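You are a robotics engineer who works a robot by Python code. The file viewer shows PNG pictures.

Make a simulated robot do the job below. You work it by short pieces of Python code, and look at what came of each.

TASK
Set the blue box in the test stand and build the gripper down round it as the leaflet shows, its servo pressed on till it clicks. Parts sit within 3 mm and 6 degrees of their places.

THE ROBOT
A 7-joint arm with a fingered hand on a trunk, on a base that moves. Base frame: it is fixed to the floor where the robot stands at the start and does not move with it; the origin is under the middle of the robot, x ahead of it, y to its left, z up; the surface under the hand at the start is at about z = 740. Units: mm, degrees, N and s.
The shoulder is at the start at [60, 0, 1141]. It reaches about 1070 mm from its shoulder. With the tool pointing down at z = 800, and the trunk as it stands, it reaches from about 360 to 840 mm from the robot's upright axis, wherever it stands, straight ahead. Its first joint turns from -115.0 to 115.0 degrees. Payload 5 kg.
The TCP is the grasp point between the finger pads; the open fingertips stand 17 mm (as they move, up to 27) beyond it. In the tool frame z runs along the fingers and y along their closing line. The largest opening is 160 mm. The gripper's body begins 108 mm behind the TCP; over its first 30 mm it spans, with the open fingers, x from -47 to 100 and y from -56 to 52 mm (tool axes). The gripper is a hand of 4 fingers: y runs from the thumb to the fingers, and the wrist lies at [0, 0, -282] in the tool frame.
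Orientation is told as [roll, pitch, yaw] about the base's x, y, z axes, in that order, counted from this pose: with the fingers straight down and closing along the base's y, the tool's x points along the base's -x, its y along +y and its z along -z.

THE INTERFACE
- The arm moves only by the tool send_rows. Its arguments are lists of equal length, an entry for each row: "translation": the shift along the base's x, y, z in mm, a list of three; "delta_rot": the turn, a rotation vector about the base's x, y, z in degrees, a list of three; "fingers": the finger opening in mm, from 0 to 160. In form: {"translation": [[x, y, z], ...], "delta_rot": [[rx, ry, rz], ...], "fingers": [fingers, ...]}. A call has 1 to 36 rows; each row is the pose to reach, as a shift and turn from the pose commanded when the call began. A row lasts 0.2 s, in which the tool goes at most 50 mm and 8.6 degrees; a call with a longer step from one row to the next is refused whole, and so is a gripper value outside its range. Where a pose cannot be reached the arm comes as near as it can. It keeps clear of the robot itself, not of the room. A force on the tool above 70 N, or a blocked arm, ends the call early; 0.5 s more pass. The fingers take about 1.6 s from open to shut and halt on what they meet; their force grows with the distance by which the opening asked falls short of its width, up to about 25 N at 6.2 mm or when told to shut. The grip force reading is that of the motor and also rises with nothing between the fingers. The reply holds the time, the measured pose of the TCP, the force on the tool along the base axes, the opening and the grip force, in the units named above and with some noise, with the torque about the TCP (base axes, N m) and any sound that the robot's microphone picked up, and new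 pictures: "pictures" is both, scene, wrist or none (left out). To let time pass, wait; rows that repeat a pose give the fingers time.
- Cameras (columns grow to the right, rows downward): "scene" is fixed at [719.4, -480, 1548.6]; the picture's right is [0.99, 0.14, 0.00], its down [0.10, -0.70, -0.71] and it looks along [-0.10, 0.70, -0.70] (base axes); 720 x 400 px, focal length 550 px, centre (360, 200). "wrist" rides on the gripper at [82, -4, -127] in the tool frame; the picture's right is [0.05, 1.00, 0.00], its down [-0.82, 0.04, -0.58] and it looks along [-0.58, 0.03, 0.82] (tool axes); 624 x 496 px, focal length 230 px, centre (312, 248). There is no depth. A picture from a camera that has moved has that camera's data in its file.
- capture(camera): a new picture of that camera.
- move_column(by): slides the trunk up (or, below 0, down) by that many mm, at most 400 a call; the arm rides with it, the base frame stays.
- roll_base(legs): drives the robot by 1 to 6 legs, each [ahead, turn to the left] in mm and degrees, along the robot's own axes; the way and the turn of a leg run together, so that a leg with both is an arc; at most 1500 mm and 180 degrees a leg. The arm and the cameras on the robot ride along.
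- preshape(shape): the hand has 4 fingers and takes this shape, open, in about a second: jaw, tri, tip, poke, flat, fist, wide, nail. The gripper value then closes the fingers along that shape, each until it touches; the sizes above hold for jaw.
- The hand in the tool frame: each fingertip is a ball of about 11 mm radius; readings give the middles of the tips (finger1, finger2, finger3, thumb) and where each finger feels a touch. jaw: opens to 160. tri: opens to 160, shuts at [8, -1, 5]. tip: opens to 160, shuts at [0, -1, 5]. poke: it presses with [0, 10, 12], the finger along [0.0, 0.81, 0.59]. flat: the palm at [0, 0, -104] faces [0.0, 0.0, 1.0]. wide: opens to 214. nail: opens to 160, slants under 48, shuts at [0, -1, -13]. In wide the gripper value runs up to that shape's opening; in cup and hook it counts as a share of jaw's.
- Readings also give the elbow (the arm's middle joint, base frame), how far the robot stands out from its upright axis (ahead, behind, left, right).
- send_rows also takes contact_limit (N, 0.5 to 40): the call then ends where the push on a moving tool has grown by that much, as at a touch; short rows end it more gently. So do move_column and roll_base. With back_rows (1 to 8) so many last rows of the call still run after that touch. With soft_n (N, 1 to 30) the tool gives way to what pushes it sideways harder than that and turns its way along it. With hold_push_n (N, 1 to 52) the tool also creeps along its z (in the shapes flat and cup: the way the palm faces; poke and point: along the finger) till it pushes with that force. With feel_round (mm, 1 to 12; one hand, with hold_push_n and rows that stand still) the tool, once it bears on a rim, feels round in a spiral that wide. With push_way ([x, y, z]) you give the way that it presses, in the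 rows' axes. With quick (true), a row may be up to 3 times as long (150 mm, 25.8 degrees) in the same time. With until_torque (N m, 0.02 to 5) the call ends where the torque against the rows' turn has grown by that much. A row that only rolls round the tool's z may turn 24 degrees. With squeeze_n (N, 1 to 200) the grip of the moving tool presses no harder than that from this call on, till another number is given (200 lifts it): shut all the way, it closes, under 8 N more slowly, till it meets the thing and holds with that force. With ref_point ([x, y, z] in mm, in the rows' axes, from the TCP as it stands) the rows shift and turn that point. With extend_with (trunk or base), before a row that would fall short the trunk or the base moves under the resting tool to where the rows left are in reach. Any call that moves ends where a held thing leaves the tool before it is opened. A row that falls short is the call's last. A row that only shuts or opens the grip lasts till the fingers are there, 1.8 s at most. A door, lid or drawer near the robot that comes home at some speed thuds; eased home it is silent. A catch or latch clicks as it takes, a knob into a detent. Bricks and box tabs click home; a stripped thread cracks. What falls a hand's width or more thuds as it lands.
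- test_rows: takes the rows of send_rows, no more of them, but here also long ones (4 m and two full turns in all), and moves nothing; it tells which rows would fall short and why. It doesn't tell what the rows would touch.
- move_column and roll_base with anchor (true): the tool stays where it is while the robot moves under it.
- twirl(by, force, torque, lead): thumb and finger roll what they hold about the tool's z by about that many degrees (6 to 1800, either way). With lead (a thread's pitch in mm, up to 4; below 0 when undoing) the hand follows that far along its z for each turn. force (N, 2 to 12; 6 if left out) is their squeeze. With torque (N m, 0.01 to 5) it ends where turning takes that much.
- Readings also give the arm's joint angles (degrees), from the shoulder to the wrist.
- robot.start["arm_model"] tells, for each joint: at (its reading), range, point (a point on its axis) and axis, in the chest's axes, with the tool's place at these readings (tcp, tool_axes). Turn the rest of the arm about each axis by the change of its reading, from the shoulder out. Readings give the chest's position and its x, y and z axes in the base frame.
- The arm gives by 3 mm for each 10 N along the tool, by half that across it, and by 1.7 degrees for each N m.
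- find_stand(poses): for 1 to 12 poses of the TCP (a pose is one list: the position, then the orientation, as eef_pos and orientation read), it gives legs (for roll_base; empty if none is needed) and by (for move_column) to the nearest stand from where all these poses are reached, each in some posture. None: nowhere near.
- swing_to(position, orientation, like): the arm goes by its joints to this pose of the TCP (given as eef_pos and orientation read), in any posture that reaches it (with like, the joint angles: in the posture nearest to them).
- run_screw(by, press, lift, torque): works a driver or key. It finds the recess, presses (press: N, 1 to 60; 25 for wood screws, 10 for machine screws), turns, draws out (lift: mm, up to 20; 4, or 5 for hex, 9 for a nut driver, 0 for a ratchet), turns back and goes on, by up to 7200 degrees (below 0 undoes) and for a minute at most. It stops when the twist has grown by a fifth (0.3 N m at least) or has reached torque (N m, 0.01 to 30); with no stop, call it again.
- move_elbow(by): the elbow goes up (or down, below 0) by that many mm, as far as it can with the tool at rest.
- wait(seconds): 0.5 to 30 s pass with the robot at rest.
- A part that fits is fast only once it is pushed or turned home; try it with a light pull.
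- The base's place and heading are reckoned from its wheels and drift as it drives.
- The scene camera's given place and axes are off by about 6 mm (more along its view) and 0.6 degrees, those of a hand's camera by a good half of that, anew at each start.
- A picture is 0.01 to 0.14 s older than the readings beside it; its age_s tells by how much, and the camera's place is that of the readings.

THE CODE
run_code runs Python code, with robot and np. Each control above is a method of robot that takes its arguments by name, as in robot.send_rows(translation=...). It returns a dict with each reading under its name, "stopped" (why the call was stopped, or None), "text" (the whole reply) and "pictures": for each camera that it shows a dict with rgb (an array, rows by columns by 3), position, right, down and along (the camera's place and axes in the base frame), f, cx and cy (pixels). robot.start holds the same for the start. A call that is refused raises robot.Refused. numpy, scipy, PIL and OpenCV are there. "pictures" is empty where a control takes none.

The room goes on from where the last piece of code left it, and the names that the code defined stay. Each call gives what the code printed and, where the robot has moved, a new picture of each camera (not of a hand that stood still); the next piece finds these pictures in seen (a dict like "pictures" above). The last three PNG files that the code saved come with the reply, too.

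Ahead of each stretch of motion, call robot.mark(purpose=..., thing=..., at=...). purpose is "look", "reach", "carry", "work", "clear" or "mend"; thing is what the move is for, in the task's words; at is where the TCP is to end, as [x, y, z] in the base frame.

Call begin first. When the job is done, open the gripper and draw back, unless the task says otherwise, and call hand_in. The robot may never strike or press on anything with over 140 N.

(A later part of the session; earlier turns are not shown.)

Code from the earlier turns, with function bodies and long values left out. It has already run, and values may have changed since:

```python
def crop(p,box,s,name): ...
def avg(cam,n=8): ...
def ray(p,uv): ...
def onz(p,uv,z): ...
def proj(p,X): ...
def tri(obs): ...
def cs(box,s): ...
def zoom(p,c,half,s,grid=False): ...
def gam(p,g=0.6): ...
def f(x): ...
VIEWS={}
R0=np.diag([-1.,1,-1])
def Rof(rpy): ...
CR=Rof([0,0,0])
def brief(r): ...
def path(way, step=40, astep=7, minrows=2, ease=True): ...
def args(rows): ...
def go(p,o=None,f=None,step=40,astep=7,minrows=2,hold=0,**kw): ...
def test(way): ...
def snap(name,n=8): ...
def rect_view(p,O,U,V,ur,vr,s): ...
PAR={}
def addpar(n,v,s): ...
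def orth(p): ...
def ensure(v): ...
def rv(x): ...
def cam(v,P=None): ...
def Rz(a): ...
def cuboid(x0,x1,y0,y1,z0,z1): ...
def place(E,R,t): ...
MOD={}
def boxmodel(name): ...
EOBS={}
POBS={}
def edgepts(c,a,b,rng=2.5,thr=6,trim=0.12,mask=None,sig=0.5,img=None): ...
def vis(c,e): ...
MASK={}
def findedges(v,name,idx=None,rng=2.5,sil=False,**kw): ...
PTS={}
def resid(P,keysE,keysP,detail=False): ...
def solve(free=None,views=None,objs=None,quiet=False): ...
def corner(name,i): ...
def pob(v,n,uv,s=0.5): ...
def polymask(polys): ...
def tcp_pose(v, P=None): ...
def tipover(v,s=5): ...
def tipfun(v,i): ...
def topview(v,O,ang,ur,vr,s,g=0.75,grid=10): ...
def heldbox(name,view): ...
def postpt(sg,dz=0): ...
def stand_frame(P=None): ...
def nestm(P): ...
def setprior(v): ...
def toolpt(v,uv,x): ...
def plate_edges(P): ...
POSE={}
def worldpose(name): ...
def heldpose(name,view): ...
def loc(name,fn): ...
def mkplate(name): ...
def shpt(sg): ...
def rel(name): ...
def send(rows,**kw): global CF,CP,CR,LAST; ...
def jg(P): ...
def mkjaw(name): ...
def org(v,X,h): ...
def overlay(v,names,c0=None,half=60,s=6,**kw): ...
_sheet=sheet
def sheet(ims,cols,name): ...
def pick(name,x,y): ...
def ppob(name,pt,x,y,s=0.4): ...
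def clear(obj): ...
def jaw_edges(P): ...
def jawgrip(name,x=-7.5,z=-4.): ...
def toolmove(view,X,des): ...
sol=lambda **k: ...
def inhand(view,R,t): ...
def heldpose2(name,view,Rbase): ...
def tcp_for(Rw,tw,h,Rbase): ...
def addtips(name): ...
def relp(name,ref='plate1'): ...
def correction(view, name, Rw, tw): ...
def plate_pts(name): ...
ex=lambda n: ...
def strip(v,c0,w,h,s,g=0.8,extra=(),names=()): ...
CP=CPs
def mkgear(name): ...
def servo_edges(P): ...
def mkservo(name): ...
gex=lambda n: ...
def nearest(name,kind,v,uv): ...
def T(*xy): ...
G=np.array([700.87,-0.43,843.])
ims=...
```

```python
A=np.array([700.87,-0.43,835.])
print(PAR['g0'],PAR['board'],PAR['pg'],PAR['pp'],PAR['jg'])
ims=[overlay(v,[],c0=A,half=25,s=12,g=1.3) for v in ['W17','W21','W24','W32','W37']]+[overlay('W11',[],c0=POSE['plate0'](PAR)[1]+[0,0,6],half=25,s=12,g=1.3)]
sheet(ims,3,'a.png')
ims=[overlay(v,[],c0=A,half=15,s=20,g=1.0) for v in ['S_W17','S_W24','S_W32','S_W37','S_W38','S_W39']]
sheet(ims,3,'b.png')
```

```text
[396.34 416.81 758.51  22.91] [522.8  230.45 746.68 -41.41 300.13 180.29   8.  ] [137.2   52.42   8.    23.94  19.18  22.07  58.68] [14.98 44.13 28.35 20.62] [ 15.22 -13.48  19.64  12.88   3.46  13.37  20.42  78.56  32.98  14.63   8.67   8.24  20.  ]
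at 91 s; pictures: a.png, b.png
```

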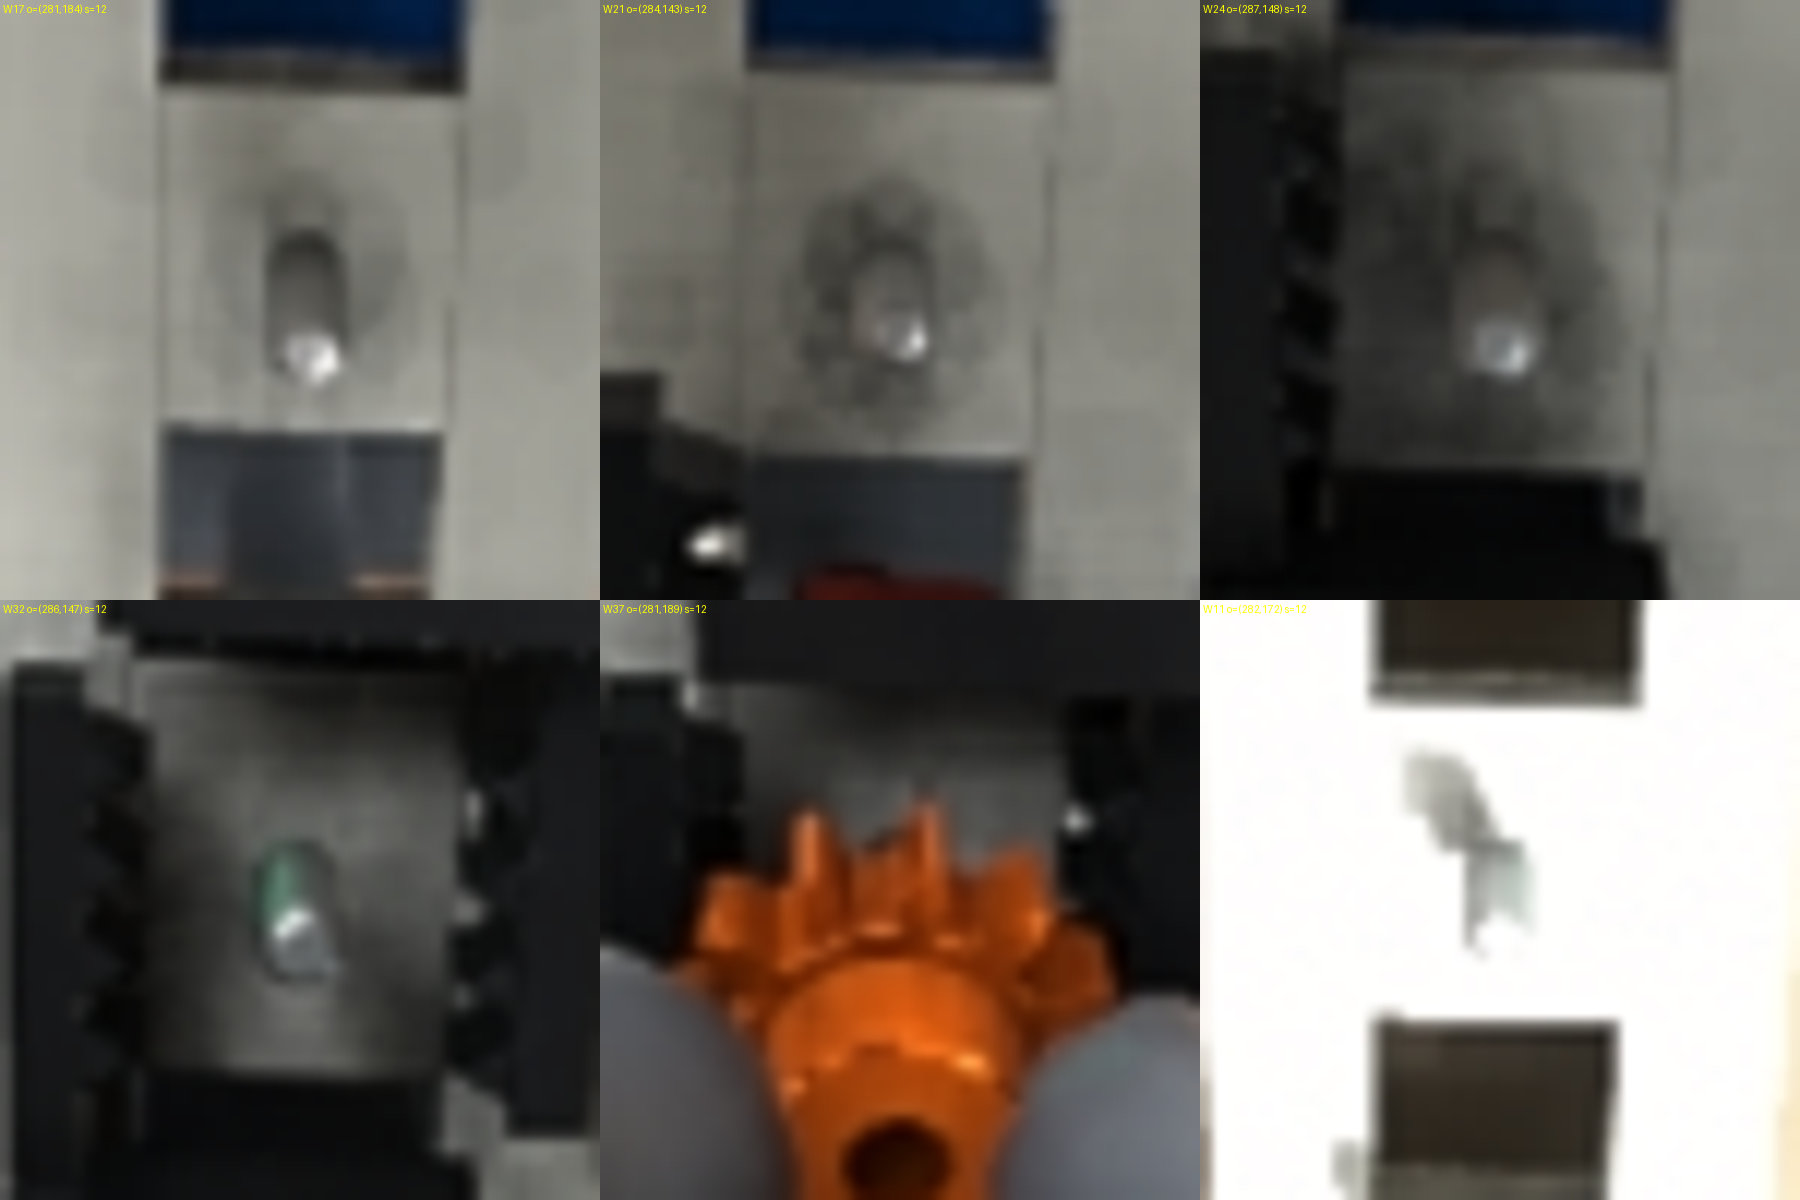

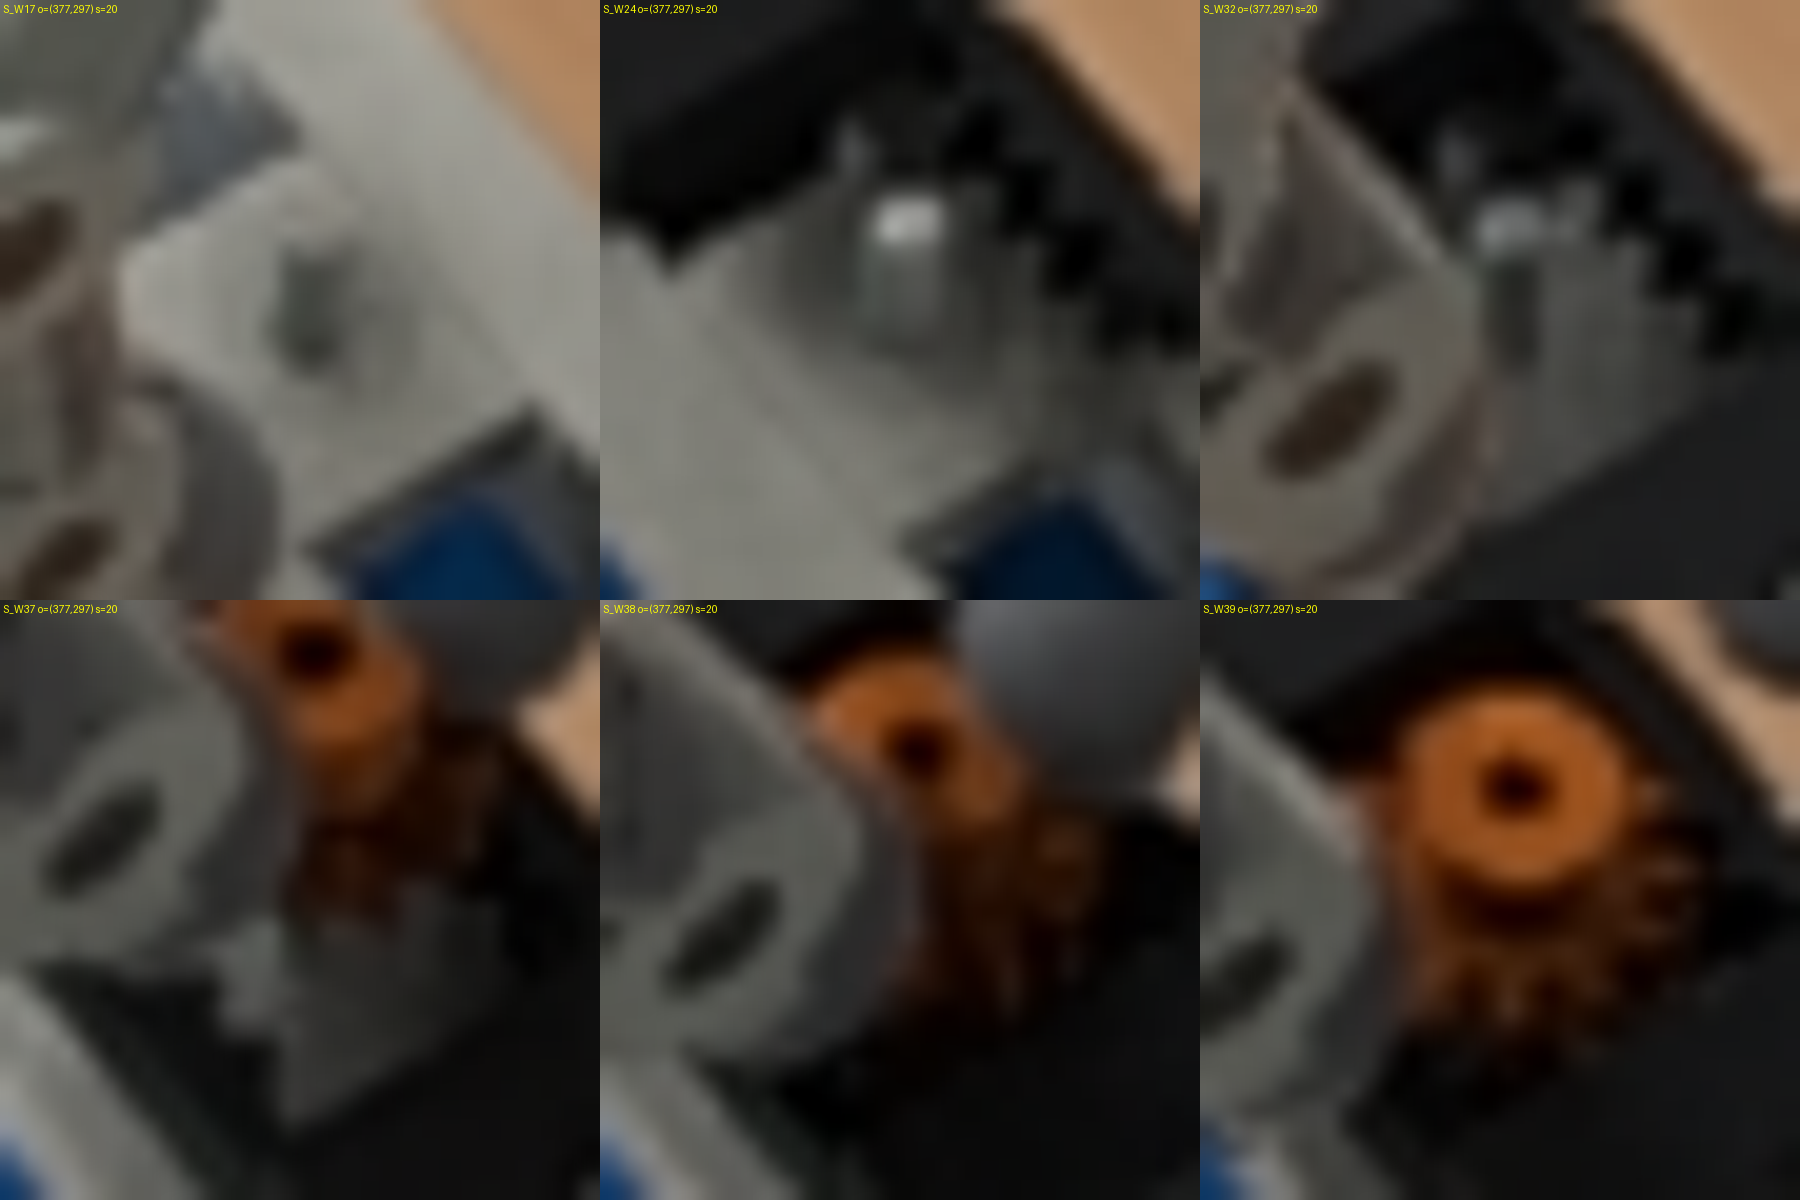

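```python
c=cam('S'); 
# leaflet plane from its bottom corners on the table and a 30 deg lean
BL=onz(c,(878/2,403/2),741); BR=onz(c,(1187/2,632/2),741); e=(BR-BL)/np.linalg.norm(BR-BL); n=np.cross([0,0,1],e); up=np.cos(np.radians(30))*np.array([0,0,1.])+np.sin(np.radians(30))*n
print(BL,BR,np.linalg.norm(BR-BL))
Lw=np.linalg.norm(BR-BL)
C6=BL+e*Lw*0.375+up*55
L=[]
for v in VIEWS:
    if v.startswith('W'):
        cc=cam(v); d=C6-cc['position']
        if d@cc['along']>0:
            p=proj(cc,C6)
            if 0<p[0]<624 and 0<p[1]<496: L.append((round(d@cc['along']),v,np.round(p)))
print(sorted(L,key=lambda a:a[0]))
ims=[rect_view(gam(cam(v),0.8),BL,e,up,(0,Lw*0.78),(0,125),5) for v in ['W18','W19','W20','W25','W26','S']]
_sheet(ims[:6:1],1,'a.png') if False else None
_sheet([ims[0],ims[1],ims[5]],1,'a.png')
```

```text
[767.73 343.57 741.  ] [1040.25  103.74  741.  ] 363.01913233961983
[(176, 'W19', array([ 69., 226.])), (177, 'W20', array([ 69., 225.])), (212, 'W18', array([110., 201.])), (244, 'W3', array([517., 139.])), (256, 'W24', array([ 17., 215.])), (268, 'W21', array([ 27., 212.])), (276, 'W17', array([ 34., 242.])), (526, 'W2', array([394., 282.])), (584, 'W1', array([384., 311.]))]
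at 91 s; pictures: a.png
```

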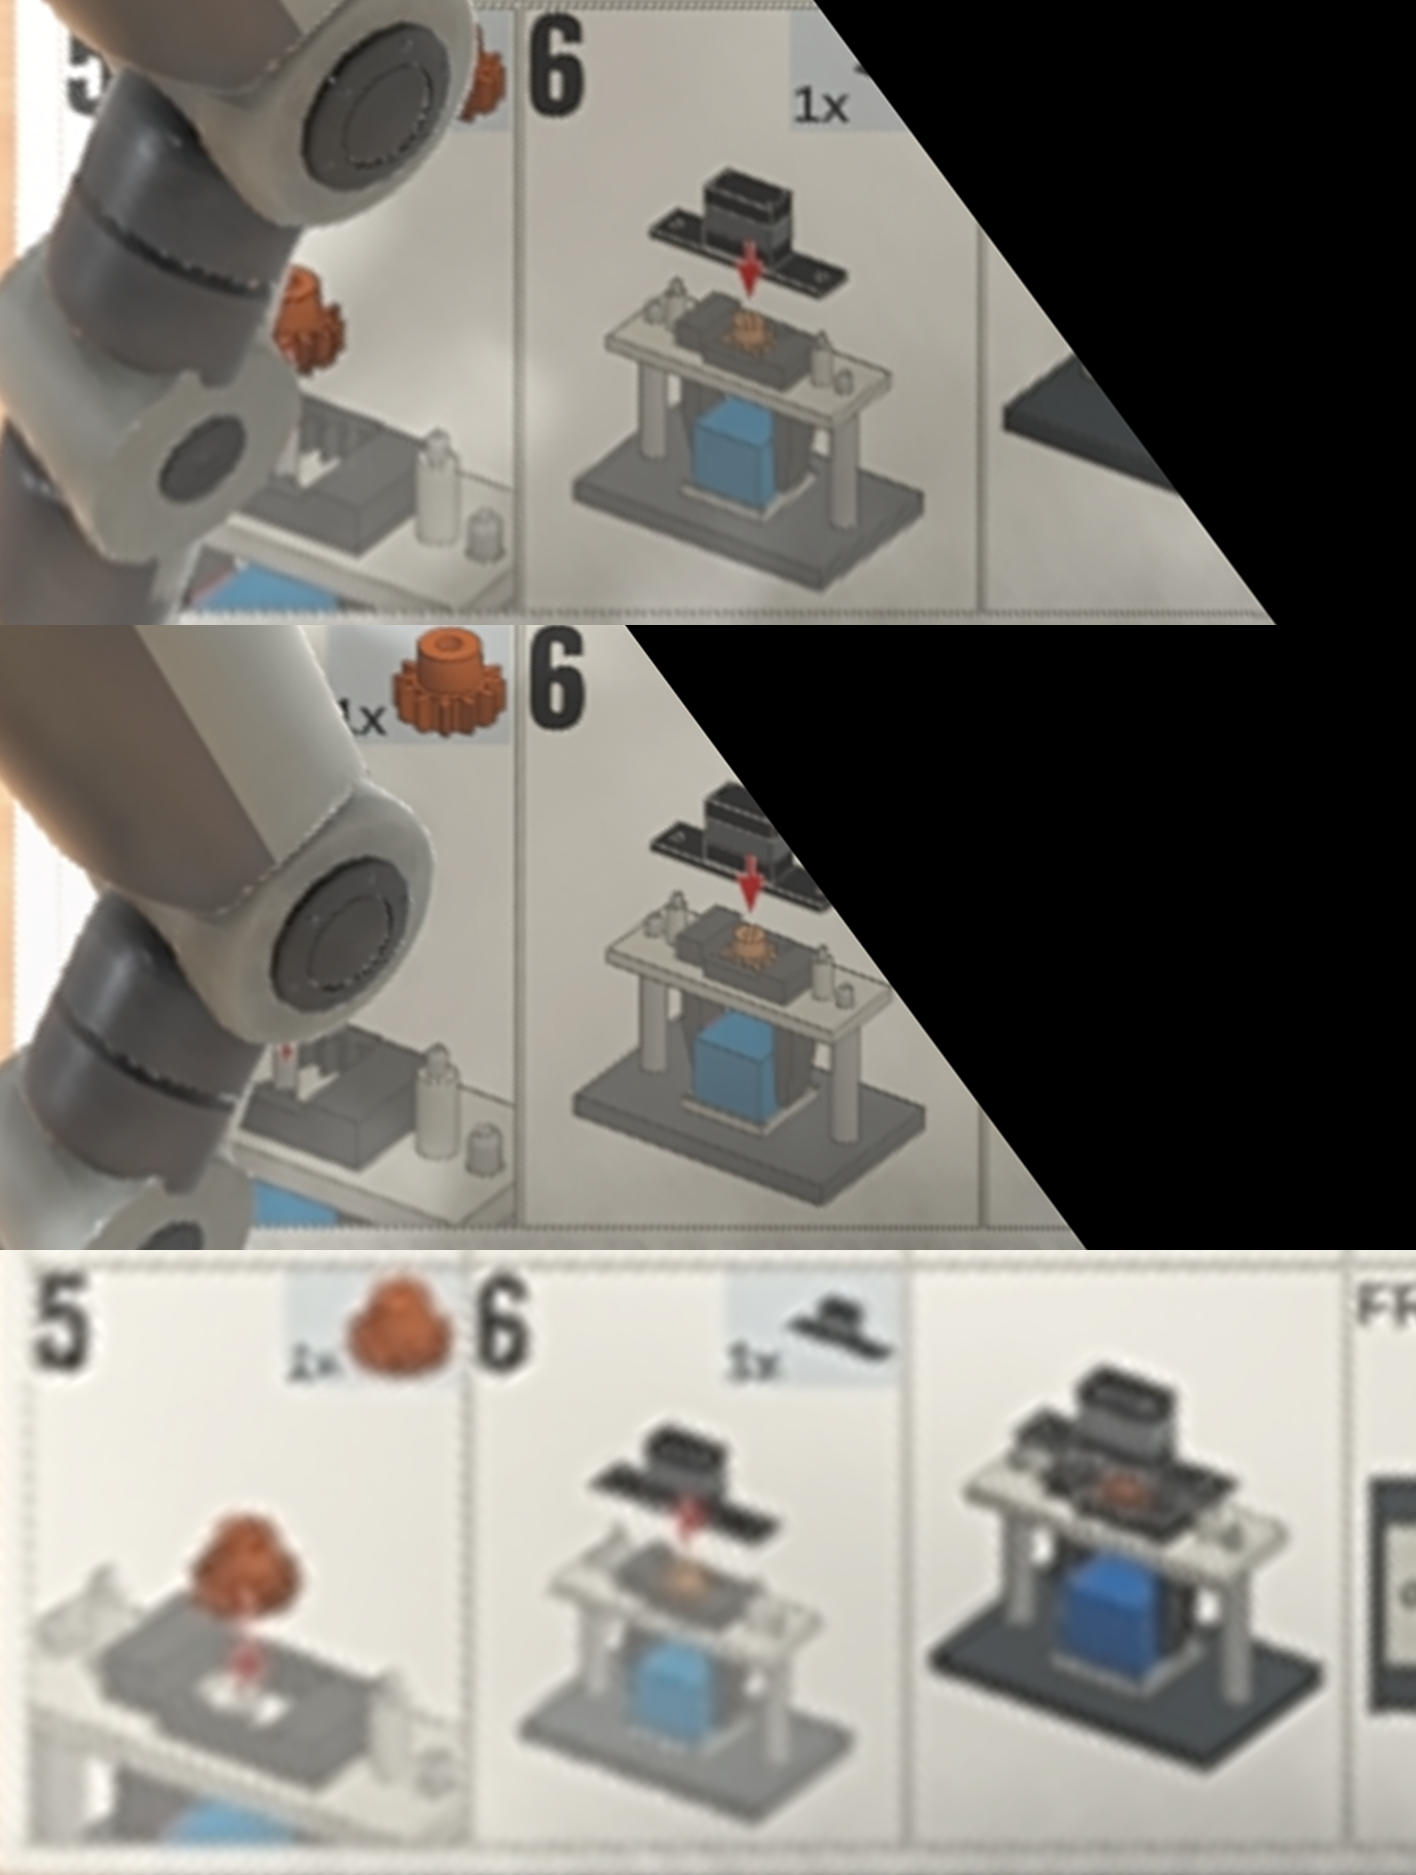

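```python
PAR['gg']
Rg=Rof([2.3,0,-126.1]); Rtg=Rg.as_matrix()@R0
Xp=np.array([571.9,388.8,768.7]); Pg=Xp-Rtg@np.array([0,-1,4.8]); print(Pg)
H=Pg+[0,0,42]
rows=path([((702.7,-0.3,897),None,38),((692,55,925),[2.6,-0.4,-57],46),((612,325,885),[2.3,0,-119],62),((H[0]+6,H[1]-9,842),Rg,62),(H,Rg,62)],step=42,astep=7.5)
print(len(rows)); t=robot.test_rows(**args(rows)); print(t['text'] if isinstance(t,dict) else t)
for r in rows: print(r[0],r[1].as_euler('xyz',degrees=True),round(r[2]))
```

```text
[572.55 388.32 773.54]
15
every row is in reach
fingertips at the last pose, as now bent (base frame): [[690.0, 340.0, 836.0], [595.0, 373.0, 812.0], [656.0, 291.0, 837.0], [550.0, 406.0, 812.0]]
[702.7   -0.28 881.11] [  2.7  -0.6 -45.4] 36
[698.66  20.58 907.57] [  2.67  -0.52 -49.78] 41
[692.    54.99 924.99] [  2.6  -0.4 -57. ] 46
[682.69  86.42 920.34] [  2.59  -0.34 -64.22] 48
[673.38 117.86 915.69] [  2.57  -0.28 -71.43] 50
[664.06 149.29 911.03] [  2.55  -0.23 -78.65] 52
[654.75 180.73 906.37] [  2.52  -0.17 -85.87] 53
[645.43 212.16 901.72] [  2.48  -0.13 -93.09] 55
[636.12 243.6  897.06] [   2.43   -0.08 -100.31] 57
[626.81 275.03 892.4 ] [   2.39   -0.05 -107.53] 59
[617.49 306.47 887.75] [   2.33   -0.01 -114.74] 61
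[604.79 336.71 875.73] [   2.3     0.   -120.53] 62
[587.21 365.26 853.13] [   2.3     0.   -124.26] 62
[575.95 383.23 830.5 ] [   2.3    0.  -126.1] 62
[572.55 388.32 815.54] [   2.3    0.  -126.1] 62
at 91 s; pictures: scene, wrist
```

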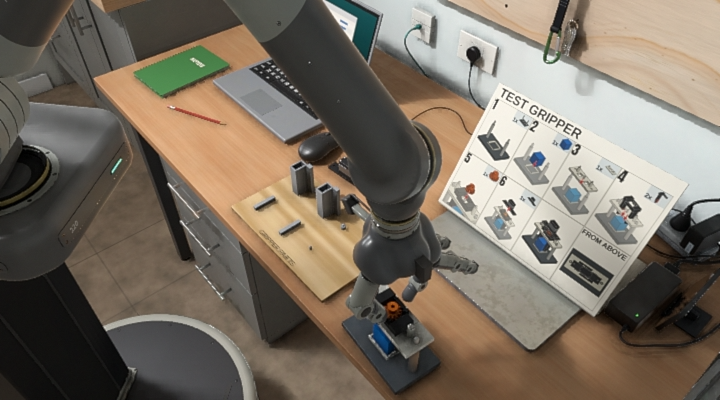

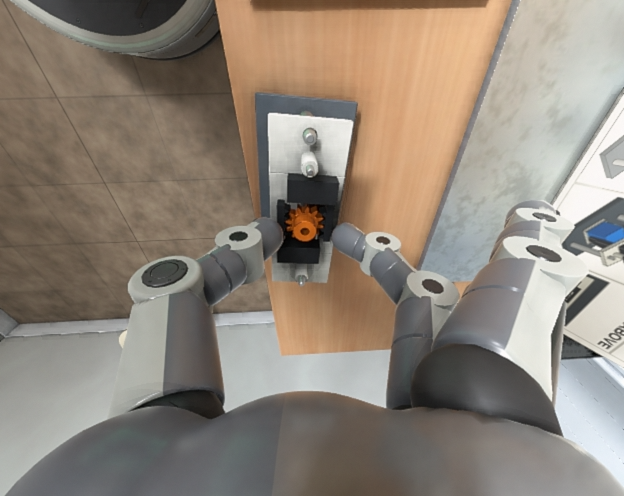

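```python
robot.mark(purpose='reach',thing='servo',at=Pg.tolist())
send(rows); snap('W40'); setprior('W40')
ims=[overlay('W40',['s0'],c0=[571.9,388.8,755],half=75,s=6,g=0.7,extra=[PTS['s0.hm'](PAR),PTS['s0.hp'](PAR)]),overlay('W40',[],c0=[571.9,388.8,755],half=75,s=6,g=0.7)]
sheet(ims,2,'a.png')
```

```text
t 94.2 stop: None | eef [573.3, 389.5, 816.3] [2.4, 0.3, -126.1] | cmd [572.55 388.32 815.54] [   2.3    0.  -126.1] | F [-0.6, -0.1, 0.2] M [0.01, -0.03, -0.01] | w 61.3 g 0.1
    fingertips: [[30.0, 125.0, -14.5], [1.0, 40.4, 6.5], [-29.8, 125.0, -15.4], [-0.4, -42.6, 4.1]]
    joint angles: [-69.6, 49.7, -33.4, 99.5, 23.1, 47.8, 42.0]
    joints allow a turn about the tool's z of: [170.0, -270.0]
W40 cam->tcp [572.6  387.99 817.25] eef [573.3, 389.5, 816.3] cmd [572.55 388.32 815.54]
at 94 s; pictures: scene, wrist, a.png
```

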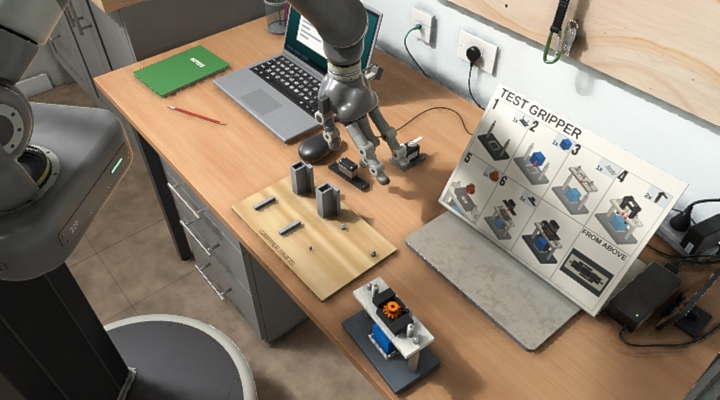

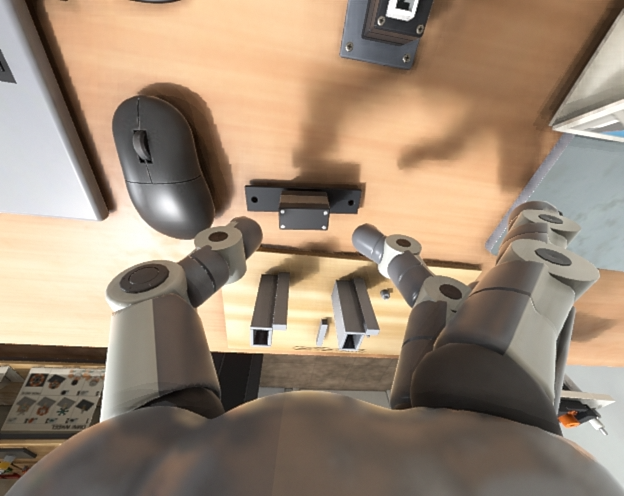

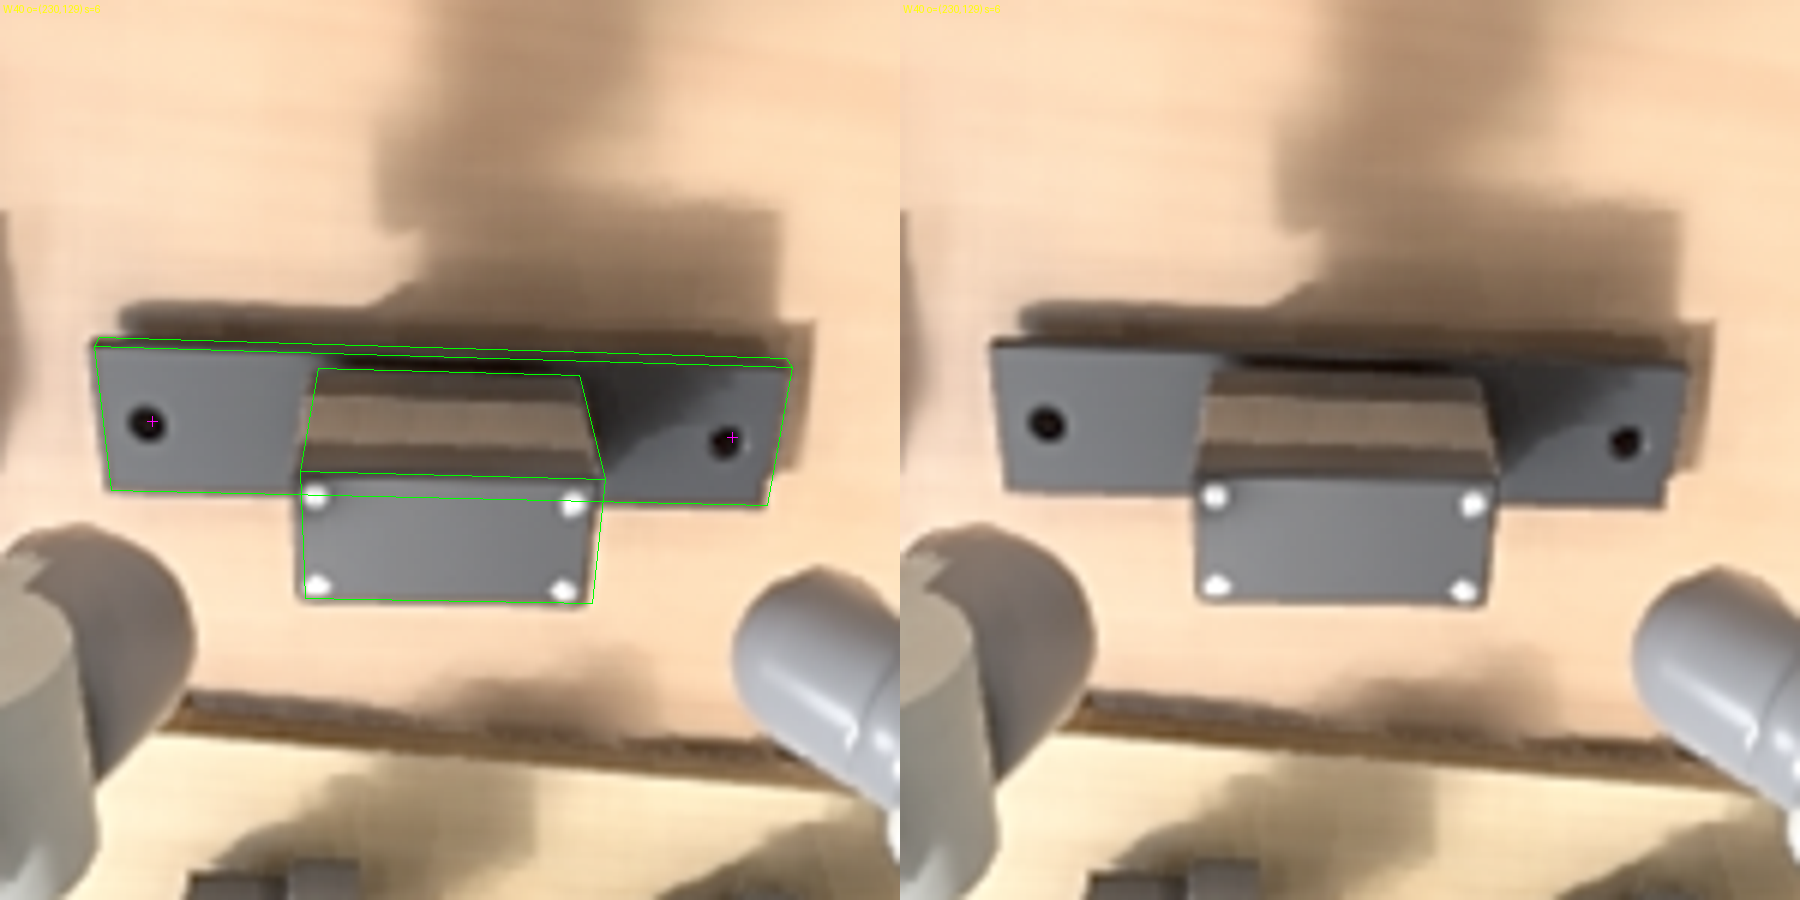

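```python
ppob('a.png','s0.hm',1048,425,0.25); ppob('a.png','s0.hp',1628,443,0.3)
print([k for k in POBS if k[1].startswith('s0')],[k for k in EOBS if k[1]=='s0'])
for i,e in enumerate(MOD['s0'](PAR)): print(i,np.round(proj(cam('W40'),[e[0],e[1]]),0).tolist(),np.round(vis(cam('W40'),e),2))
ims=[overlay('W40',[],c0=PTS['s0.hm'](PAR),half=18,s=24,g=0.6),overlay('W40',[],c0=PTS['s0.hp'](PAR),half=18,s=24,g=0.6),overlay('S_W40',[],c0=[571.9,388.8,755],half=27,s=16,g=0.6),overlay('S_W40',[],c0=[700.9,-0.4,815],half=54,s=8,g=0.7)]
sheet(ims,2,'b.png')
```

```text
[('S_W25', 's0.hm'), ('S_W25', 's0.hp'), ('S_W25', 's0.3'), ('S_W25', 's0.2'), ('S_W25', 's0.15'), ('S_W25', 's0.12'), ('S_W25', 's0.14'), ('W2', 's0.hm'), ('W2', 's0.hp'), ('W2', 's0.3'), ('W2', 's0.2'), ('W2', 's0.15'), ('W2', 's0.14'), ('W2', 's0.12'), ('W11', 's0.hp'), ('W11', 's0.hm'), ('W11', 's0.2'), ('W11', 's0.3'), ('W11', 's0.0'), ('W11', 's0.14'), ('W11', 's0.15'), ('W11', 's0.12'), ('W11', 's0.13'), ('W11', 's0.17'), ('W11', 's0.16'), ('W11', 's0.18'), ('W12', 's0.hp'), ('W12', 's0.hm'), ('W12', 's0.3'), ('W12', 's0.0'), ('W12', 's0.4'), ('W12', 's0.15'), ('W12', 's0.12'), ('W12', 's0.17'), ('W12', 's0.16'), ('W12', 's0.18'), ('W40', 's0.hm'), ('W40', 's0.hp')] []
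0 [[249.0, 211.0], [358.0, 213.0]] [ 0.9  -0.44]
1 [[358.0, 213.0], [362.0, 190.0]] [ 0.89 -0.26]
2 [[362.0, 190.0], [246.0, 187.0]] [0.94 0.35]
3 [[246.0, 187.0], [249.0, 211.0]] [ 0.9  -0.21]
4 [[249.0, 209.0], [357.0, 211.0]] [-0.9  -0.43]
5 [[357.0, 211.0], [361.0, 189.0]] [-0.89 -0.25]
6 [[361.0, 189.0], [247.0, 185.0]] [-0.94  0.34]
7 [[247.0, 185.0], [249.0, 209.0]] [-0.9  -0.21]
8 [[249.0, 209.0], [249.0, 211.0]] [-0.2  -0.42]
9 [[357.0, 211.0], [358.0, 213.0]] [-0.42 -0.25]
10 [[361.0, 189.0], [362.0, 190.0]] [-0.26  0.33]
11 [[247.0, 185.0], [246.0, 187.0]] [ 0.34 -0.21]
12 [[281.0, 229.0], [329.0, 230.0]] [ 0.86 -0.5 ]
13 [[329.0, 230.0], [331.0, 209.0]] [ 0.88 -0.14]
14 [[331.0, 209.0], [280.0, 208.0]] [0.91 0.42]
15 [[280.0, 208.0], [281.0, 229.0]] [ 0.88 -0.08]
16 [[284.0, 209.0], [325.0, 210.0]] [-0.9  -0.43]
17 [[325.0, 210.0], [327.0, 192.0]] [-0.91 -0.12]
18 [[327.0, 192.0], [283.0, 190.0]] [-0.93  0.36]
19 [[283.0, 190.0], [284.0, 209.0]] [-0.92 -0.06]
20 [[284.0, 209.0], [281.0, 229.0]] [-0.07 -0.46]
21 [[325.0, 210.0], [329.0, 230.0]] [-0.46 -0.12]
22 [[327.0, 192.0], [331.0, 209.0]] [-0.13  0.38]
23 [[283.0, 190.0], [280.0, 208.0]] [ 0.39 -0.07]
at 94 s; pictures: b.png
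```

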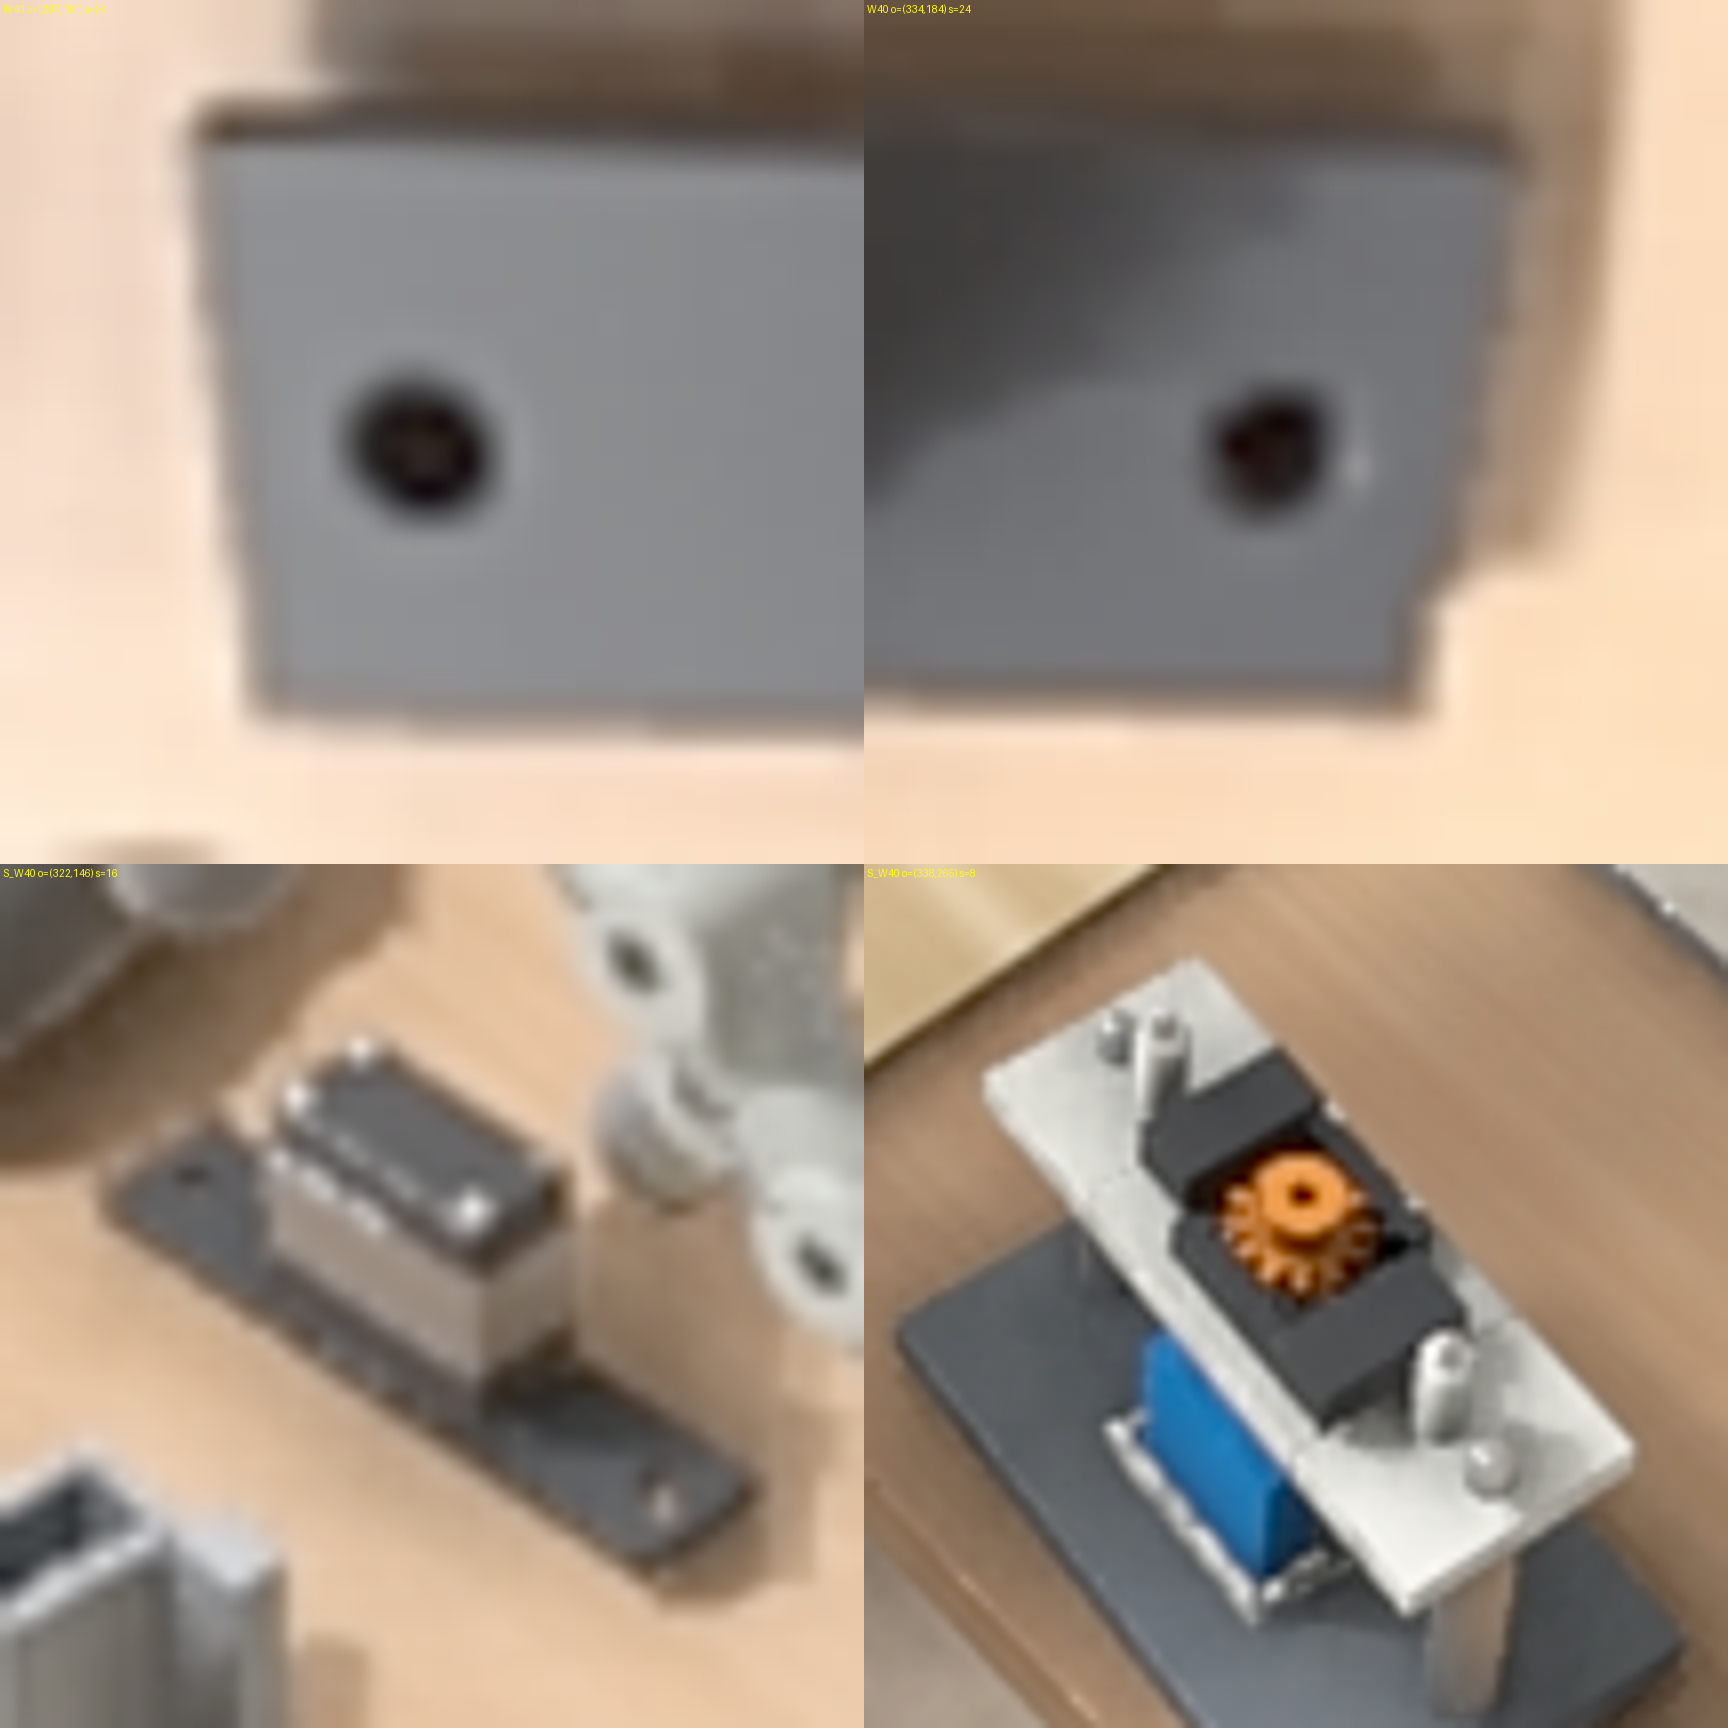

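```python
ppob('b.png','s0.hm',420,448,0.2); ppob('b.png','s0.hp',1286,452,0.3)
MASK['W40']=polymask([[(277,200),(334,200),(334,222),(277,222)]])
findedges('W40','s0',idx=[0,1,3,2],rng=1.5); e0={k:v for k,v in EOBS.items() if k[:2]==('W40','s0')}
MASK['W40']=None; findedges('W40','s0',idx=[12,13,15],rng=2); EOBS.update(e0)
for k in [k for k in EOBS if k[:2]==('W40','s0')]:
    if k[2] in(13,15): EOBS[k]=EOBS[k][EOBS[k][:,1]>215]
solve(['v_W40','s0','sg'],objs=['s0'])
ims=[overlay('W40',['s0'],c0=[571.9,388.8,755],half=68,s=10,g=0.7,extra=[PTS['s0.hm'](PAR),PTS['s0.hp'](PAR)])]
sheet(ims,1,'a.png')
R_,t_=POSE['s0'](PAR); Xp=t_+[0,0,22]
print(toolmove('W40',Xp,[0,-1,4.8]),Pg, inhand('W40',R_,t_))
```

```text
v_W40 [ 0.57  0.2  -2.17  0.04 -0.02  0.07] +- [0.36 0.47 0.4  0.1  0.09 0.1 ]
s0 [572.02 388.75 746.9  -36.23] +- [0.13 0.37 0.38 0.12]
sg [103.13  23.23   3.87  38.95  18.35  35.89  44.1   -0.03] +- [0.28 0.2  0.54 0.16 0.23 0.2  0.14 0.11]
cost 90.06841406822274 bad: [(('W11', 's0.2'), array([-1.05, -0.62])), (('W11', 's0.14'), array([-0.86, -0.52])), (('W11', 's0.13'), array([-0.08, -0.85])), (('W11', 's0.18'), array([ 2.3 , -0.29])), (('W12', 's0.0'), array([-0.38,  0.88])), (('W12', 's0.18'), array([3.06, 0.49]))]
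[571.8  388.59 774.16] [572.55 388.32 773.54] [-0.54 -4.51 68.08 -2.18  1.72 89.79]
at 94 s; pictures: a.png
```

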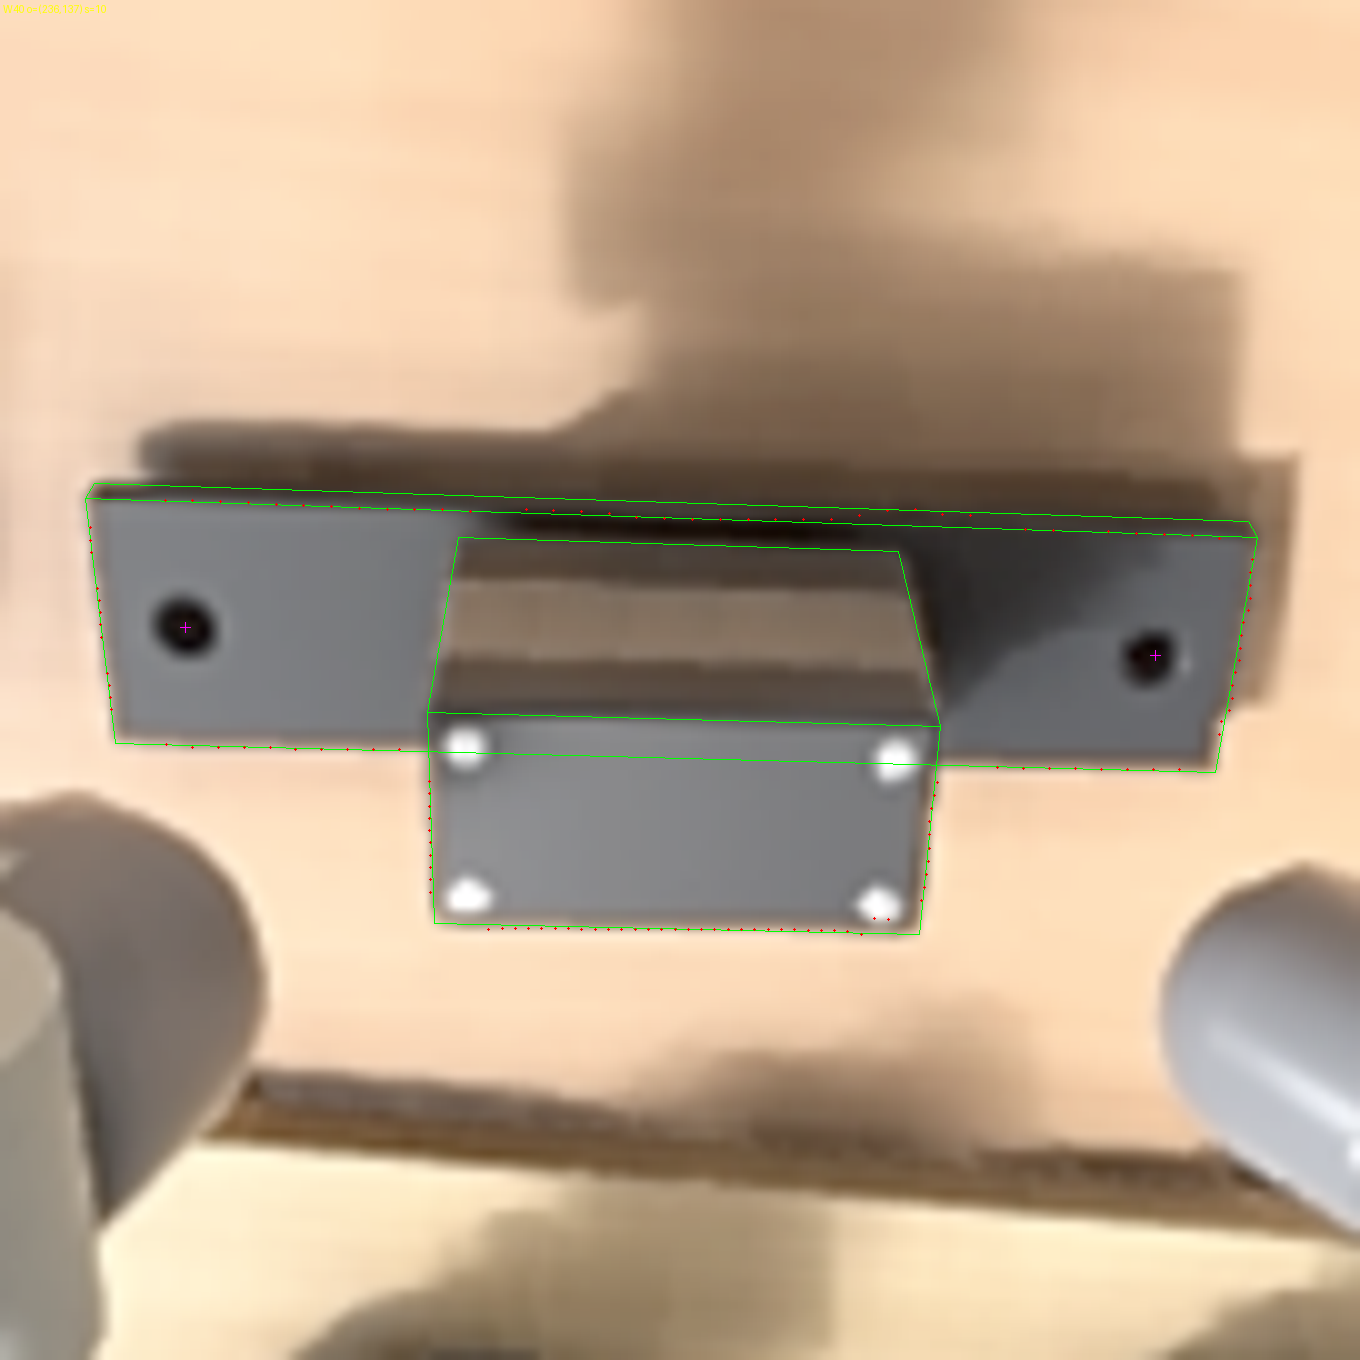

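```python
Pg=np.array([572.0,388.5,774.0]); Rg=Rof([2.3,0,-126.2])
rows=path([(Pg+[0,0,14],Rg,54),(Pg,Rg,49)],step=16)
rows+= [rows[-1]]
r=send(rows)
print(r['fingertips'])
if r['stopped'] is None and np.linalg.norm(r['contact_force'])<3:
    r=send([(CP,CR,0)]*2,squeeze_n=22)
snap('W41'); setprior('W41')
ims=[overlay('W41',['s0'],c0=[571.9,388.8,755],half=85,s=8,g=0.7,extra=[PTS['s0.hm'](PAR),PTS['s0.hp'](PAR)])]
sheet(ims,1,'a.png')
```

```text
t 95.7 stop: None | eef [571.9, 389.7, 776.0] [2.3, 0.2, -126.0] | cmd [572.  388.5 774. ] [   2.3    0.  -126.2] | F [0.8, -0.4, 0.3] M [-0.01, 0.02, 0.0] | w 49.0 g 0.1
    fingertips: [[30.0, 125.0, -14.5], [0.2, 35.4, 6.2], [-30.0, 119.7, -11.4], [-0.2, -36.8, 3.7]]
    joint angles: [-67.7, 53.8, -30.6, 98.5, 26.4, 43.7, 41.8]
    joints allow a turn about the tool's z of: [170.0, -270.0]
[[30.0, 125.0, -14.5], [0.2, 35.4, 6.2], [-30.0, 119.7, -11.4], [-0.2, -36.8, 3.7]]
t 97.2 stop: None | eef [572.0, 389.8, 776.0] [2.3, 0.2, -126.0] | cmd [572.  388.5 774. ] [   2.3    0.  -126.2] | F [0.3, -0.6, -0.8] M [0.01, 0.0, -0.01] | w 36.1 g 21.6
    mean force: [-0.18, -0.17, 0.12]
    fingertips: [[30.1, 108.4, -2.5], [-0.7, 26.7, 5.6], [-29.6, 107.0, -0.8], [0.3, -29.4, 4.6]]
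    touch: [-, [0.2, 19.1, 5.1], -, [0.3, -20.0, 4.4]]
    joint angles: [-67.7, 53.8, -30.6, 98.5, 26.5, 43.7, 41.8]
    joints allow a turn about the tool's z of: [170.0, -270.0]
W41 cam->tcp [571.82 388.37 776.58] eef [572.0, 389.8, 776.0] cmd [572.  388.5 774. ]
at 97 s; pictures: scene, wrist, a.png
```

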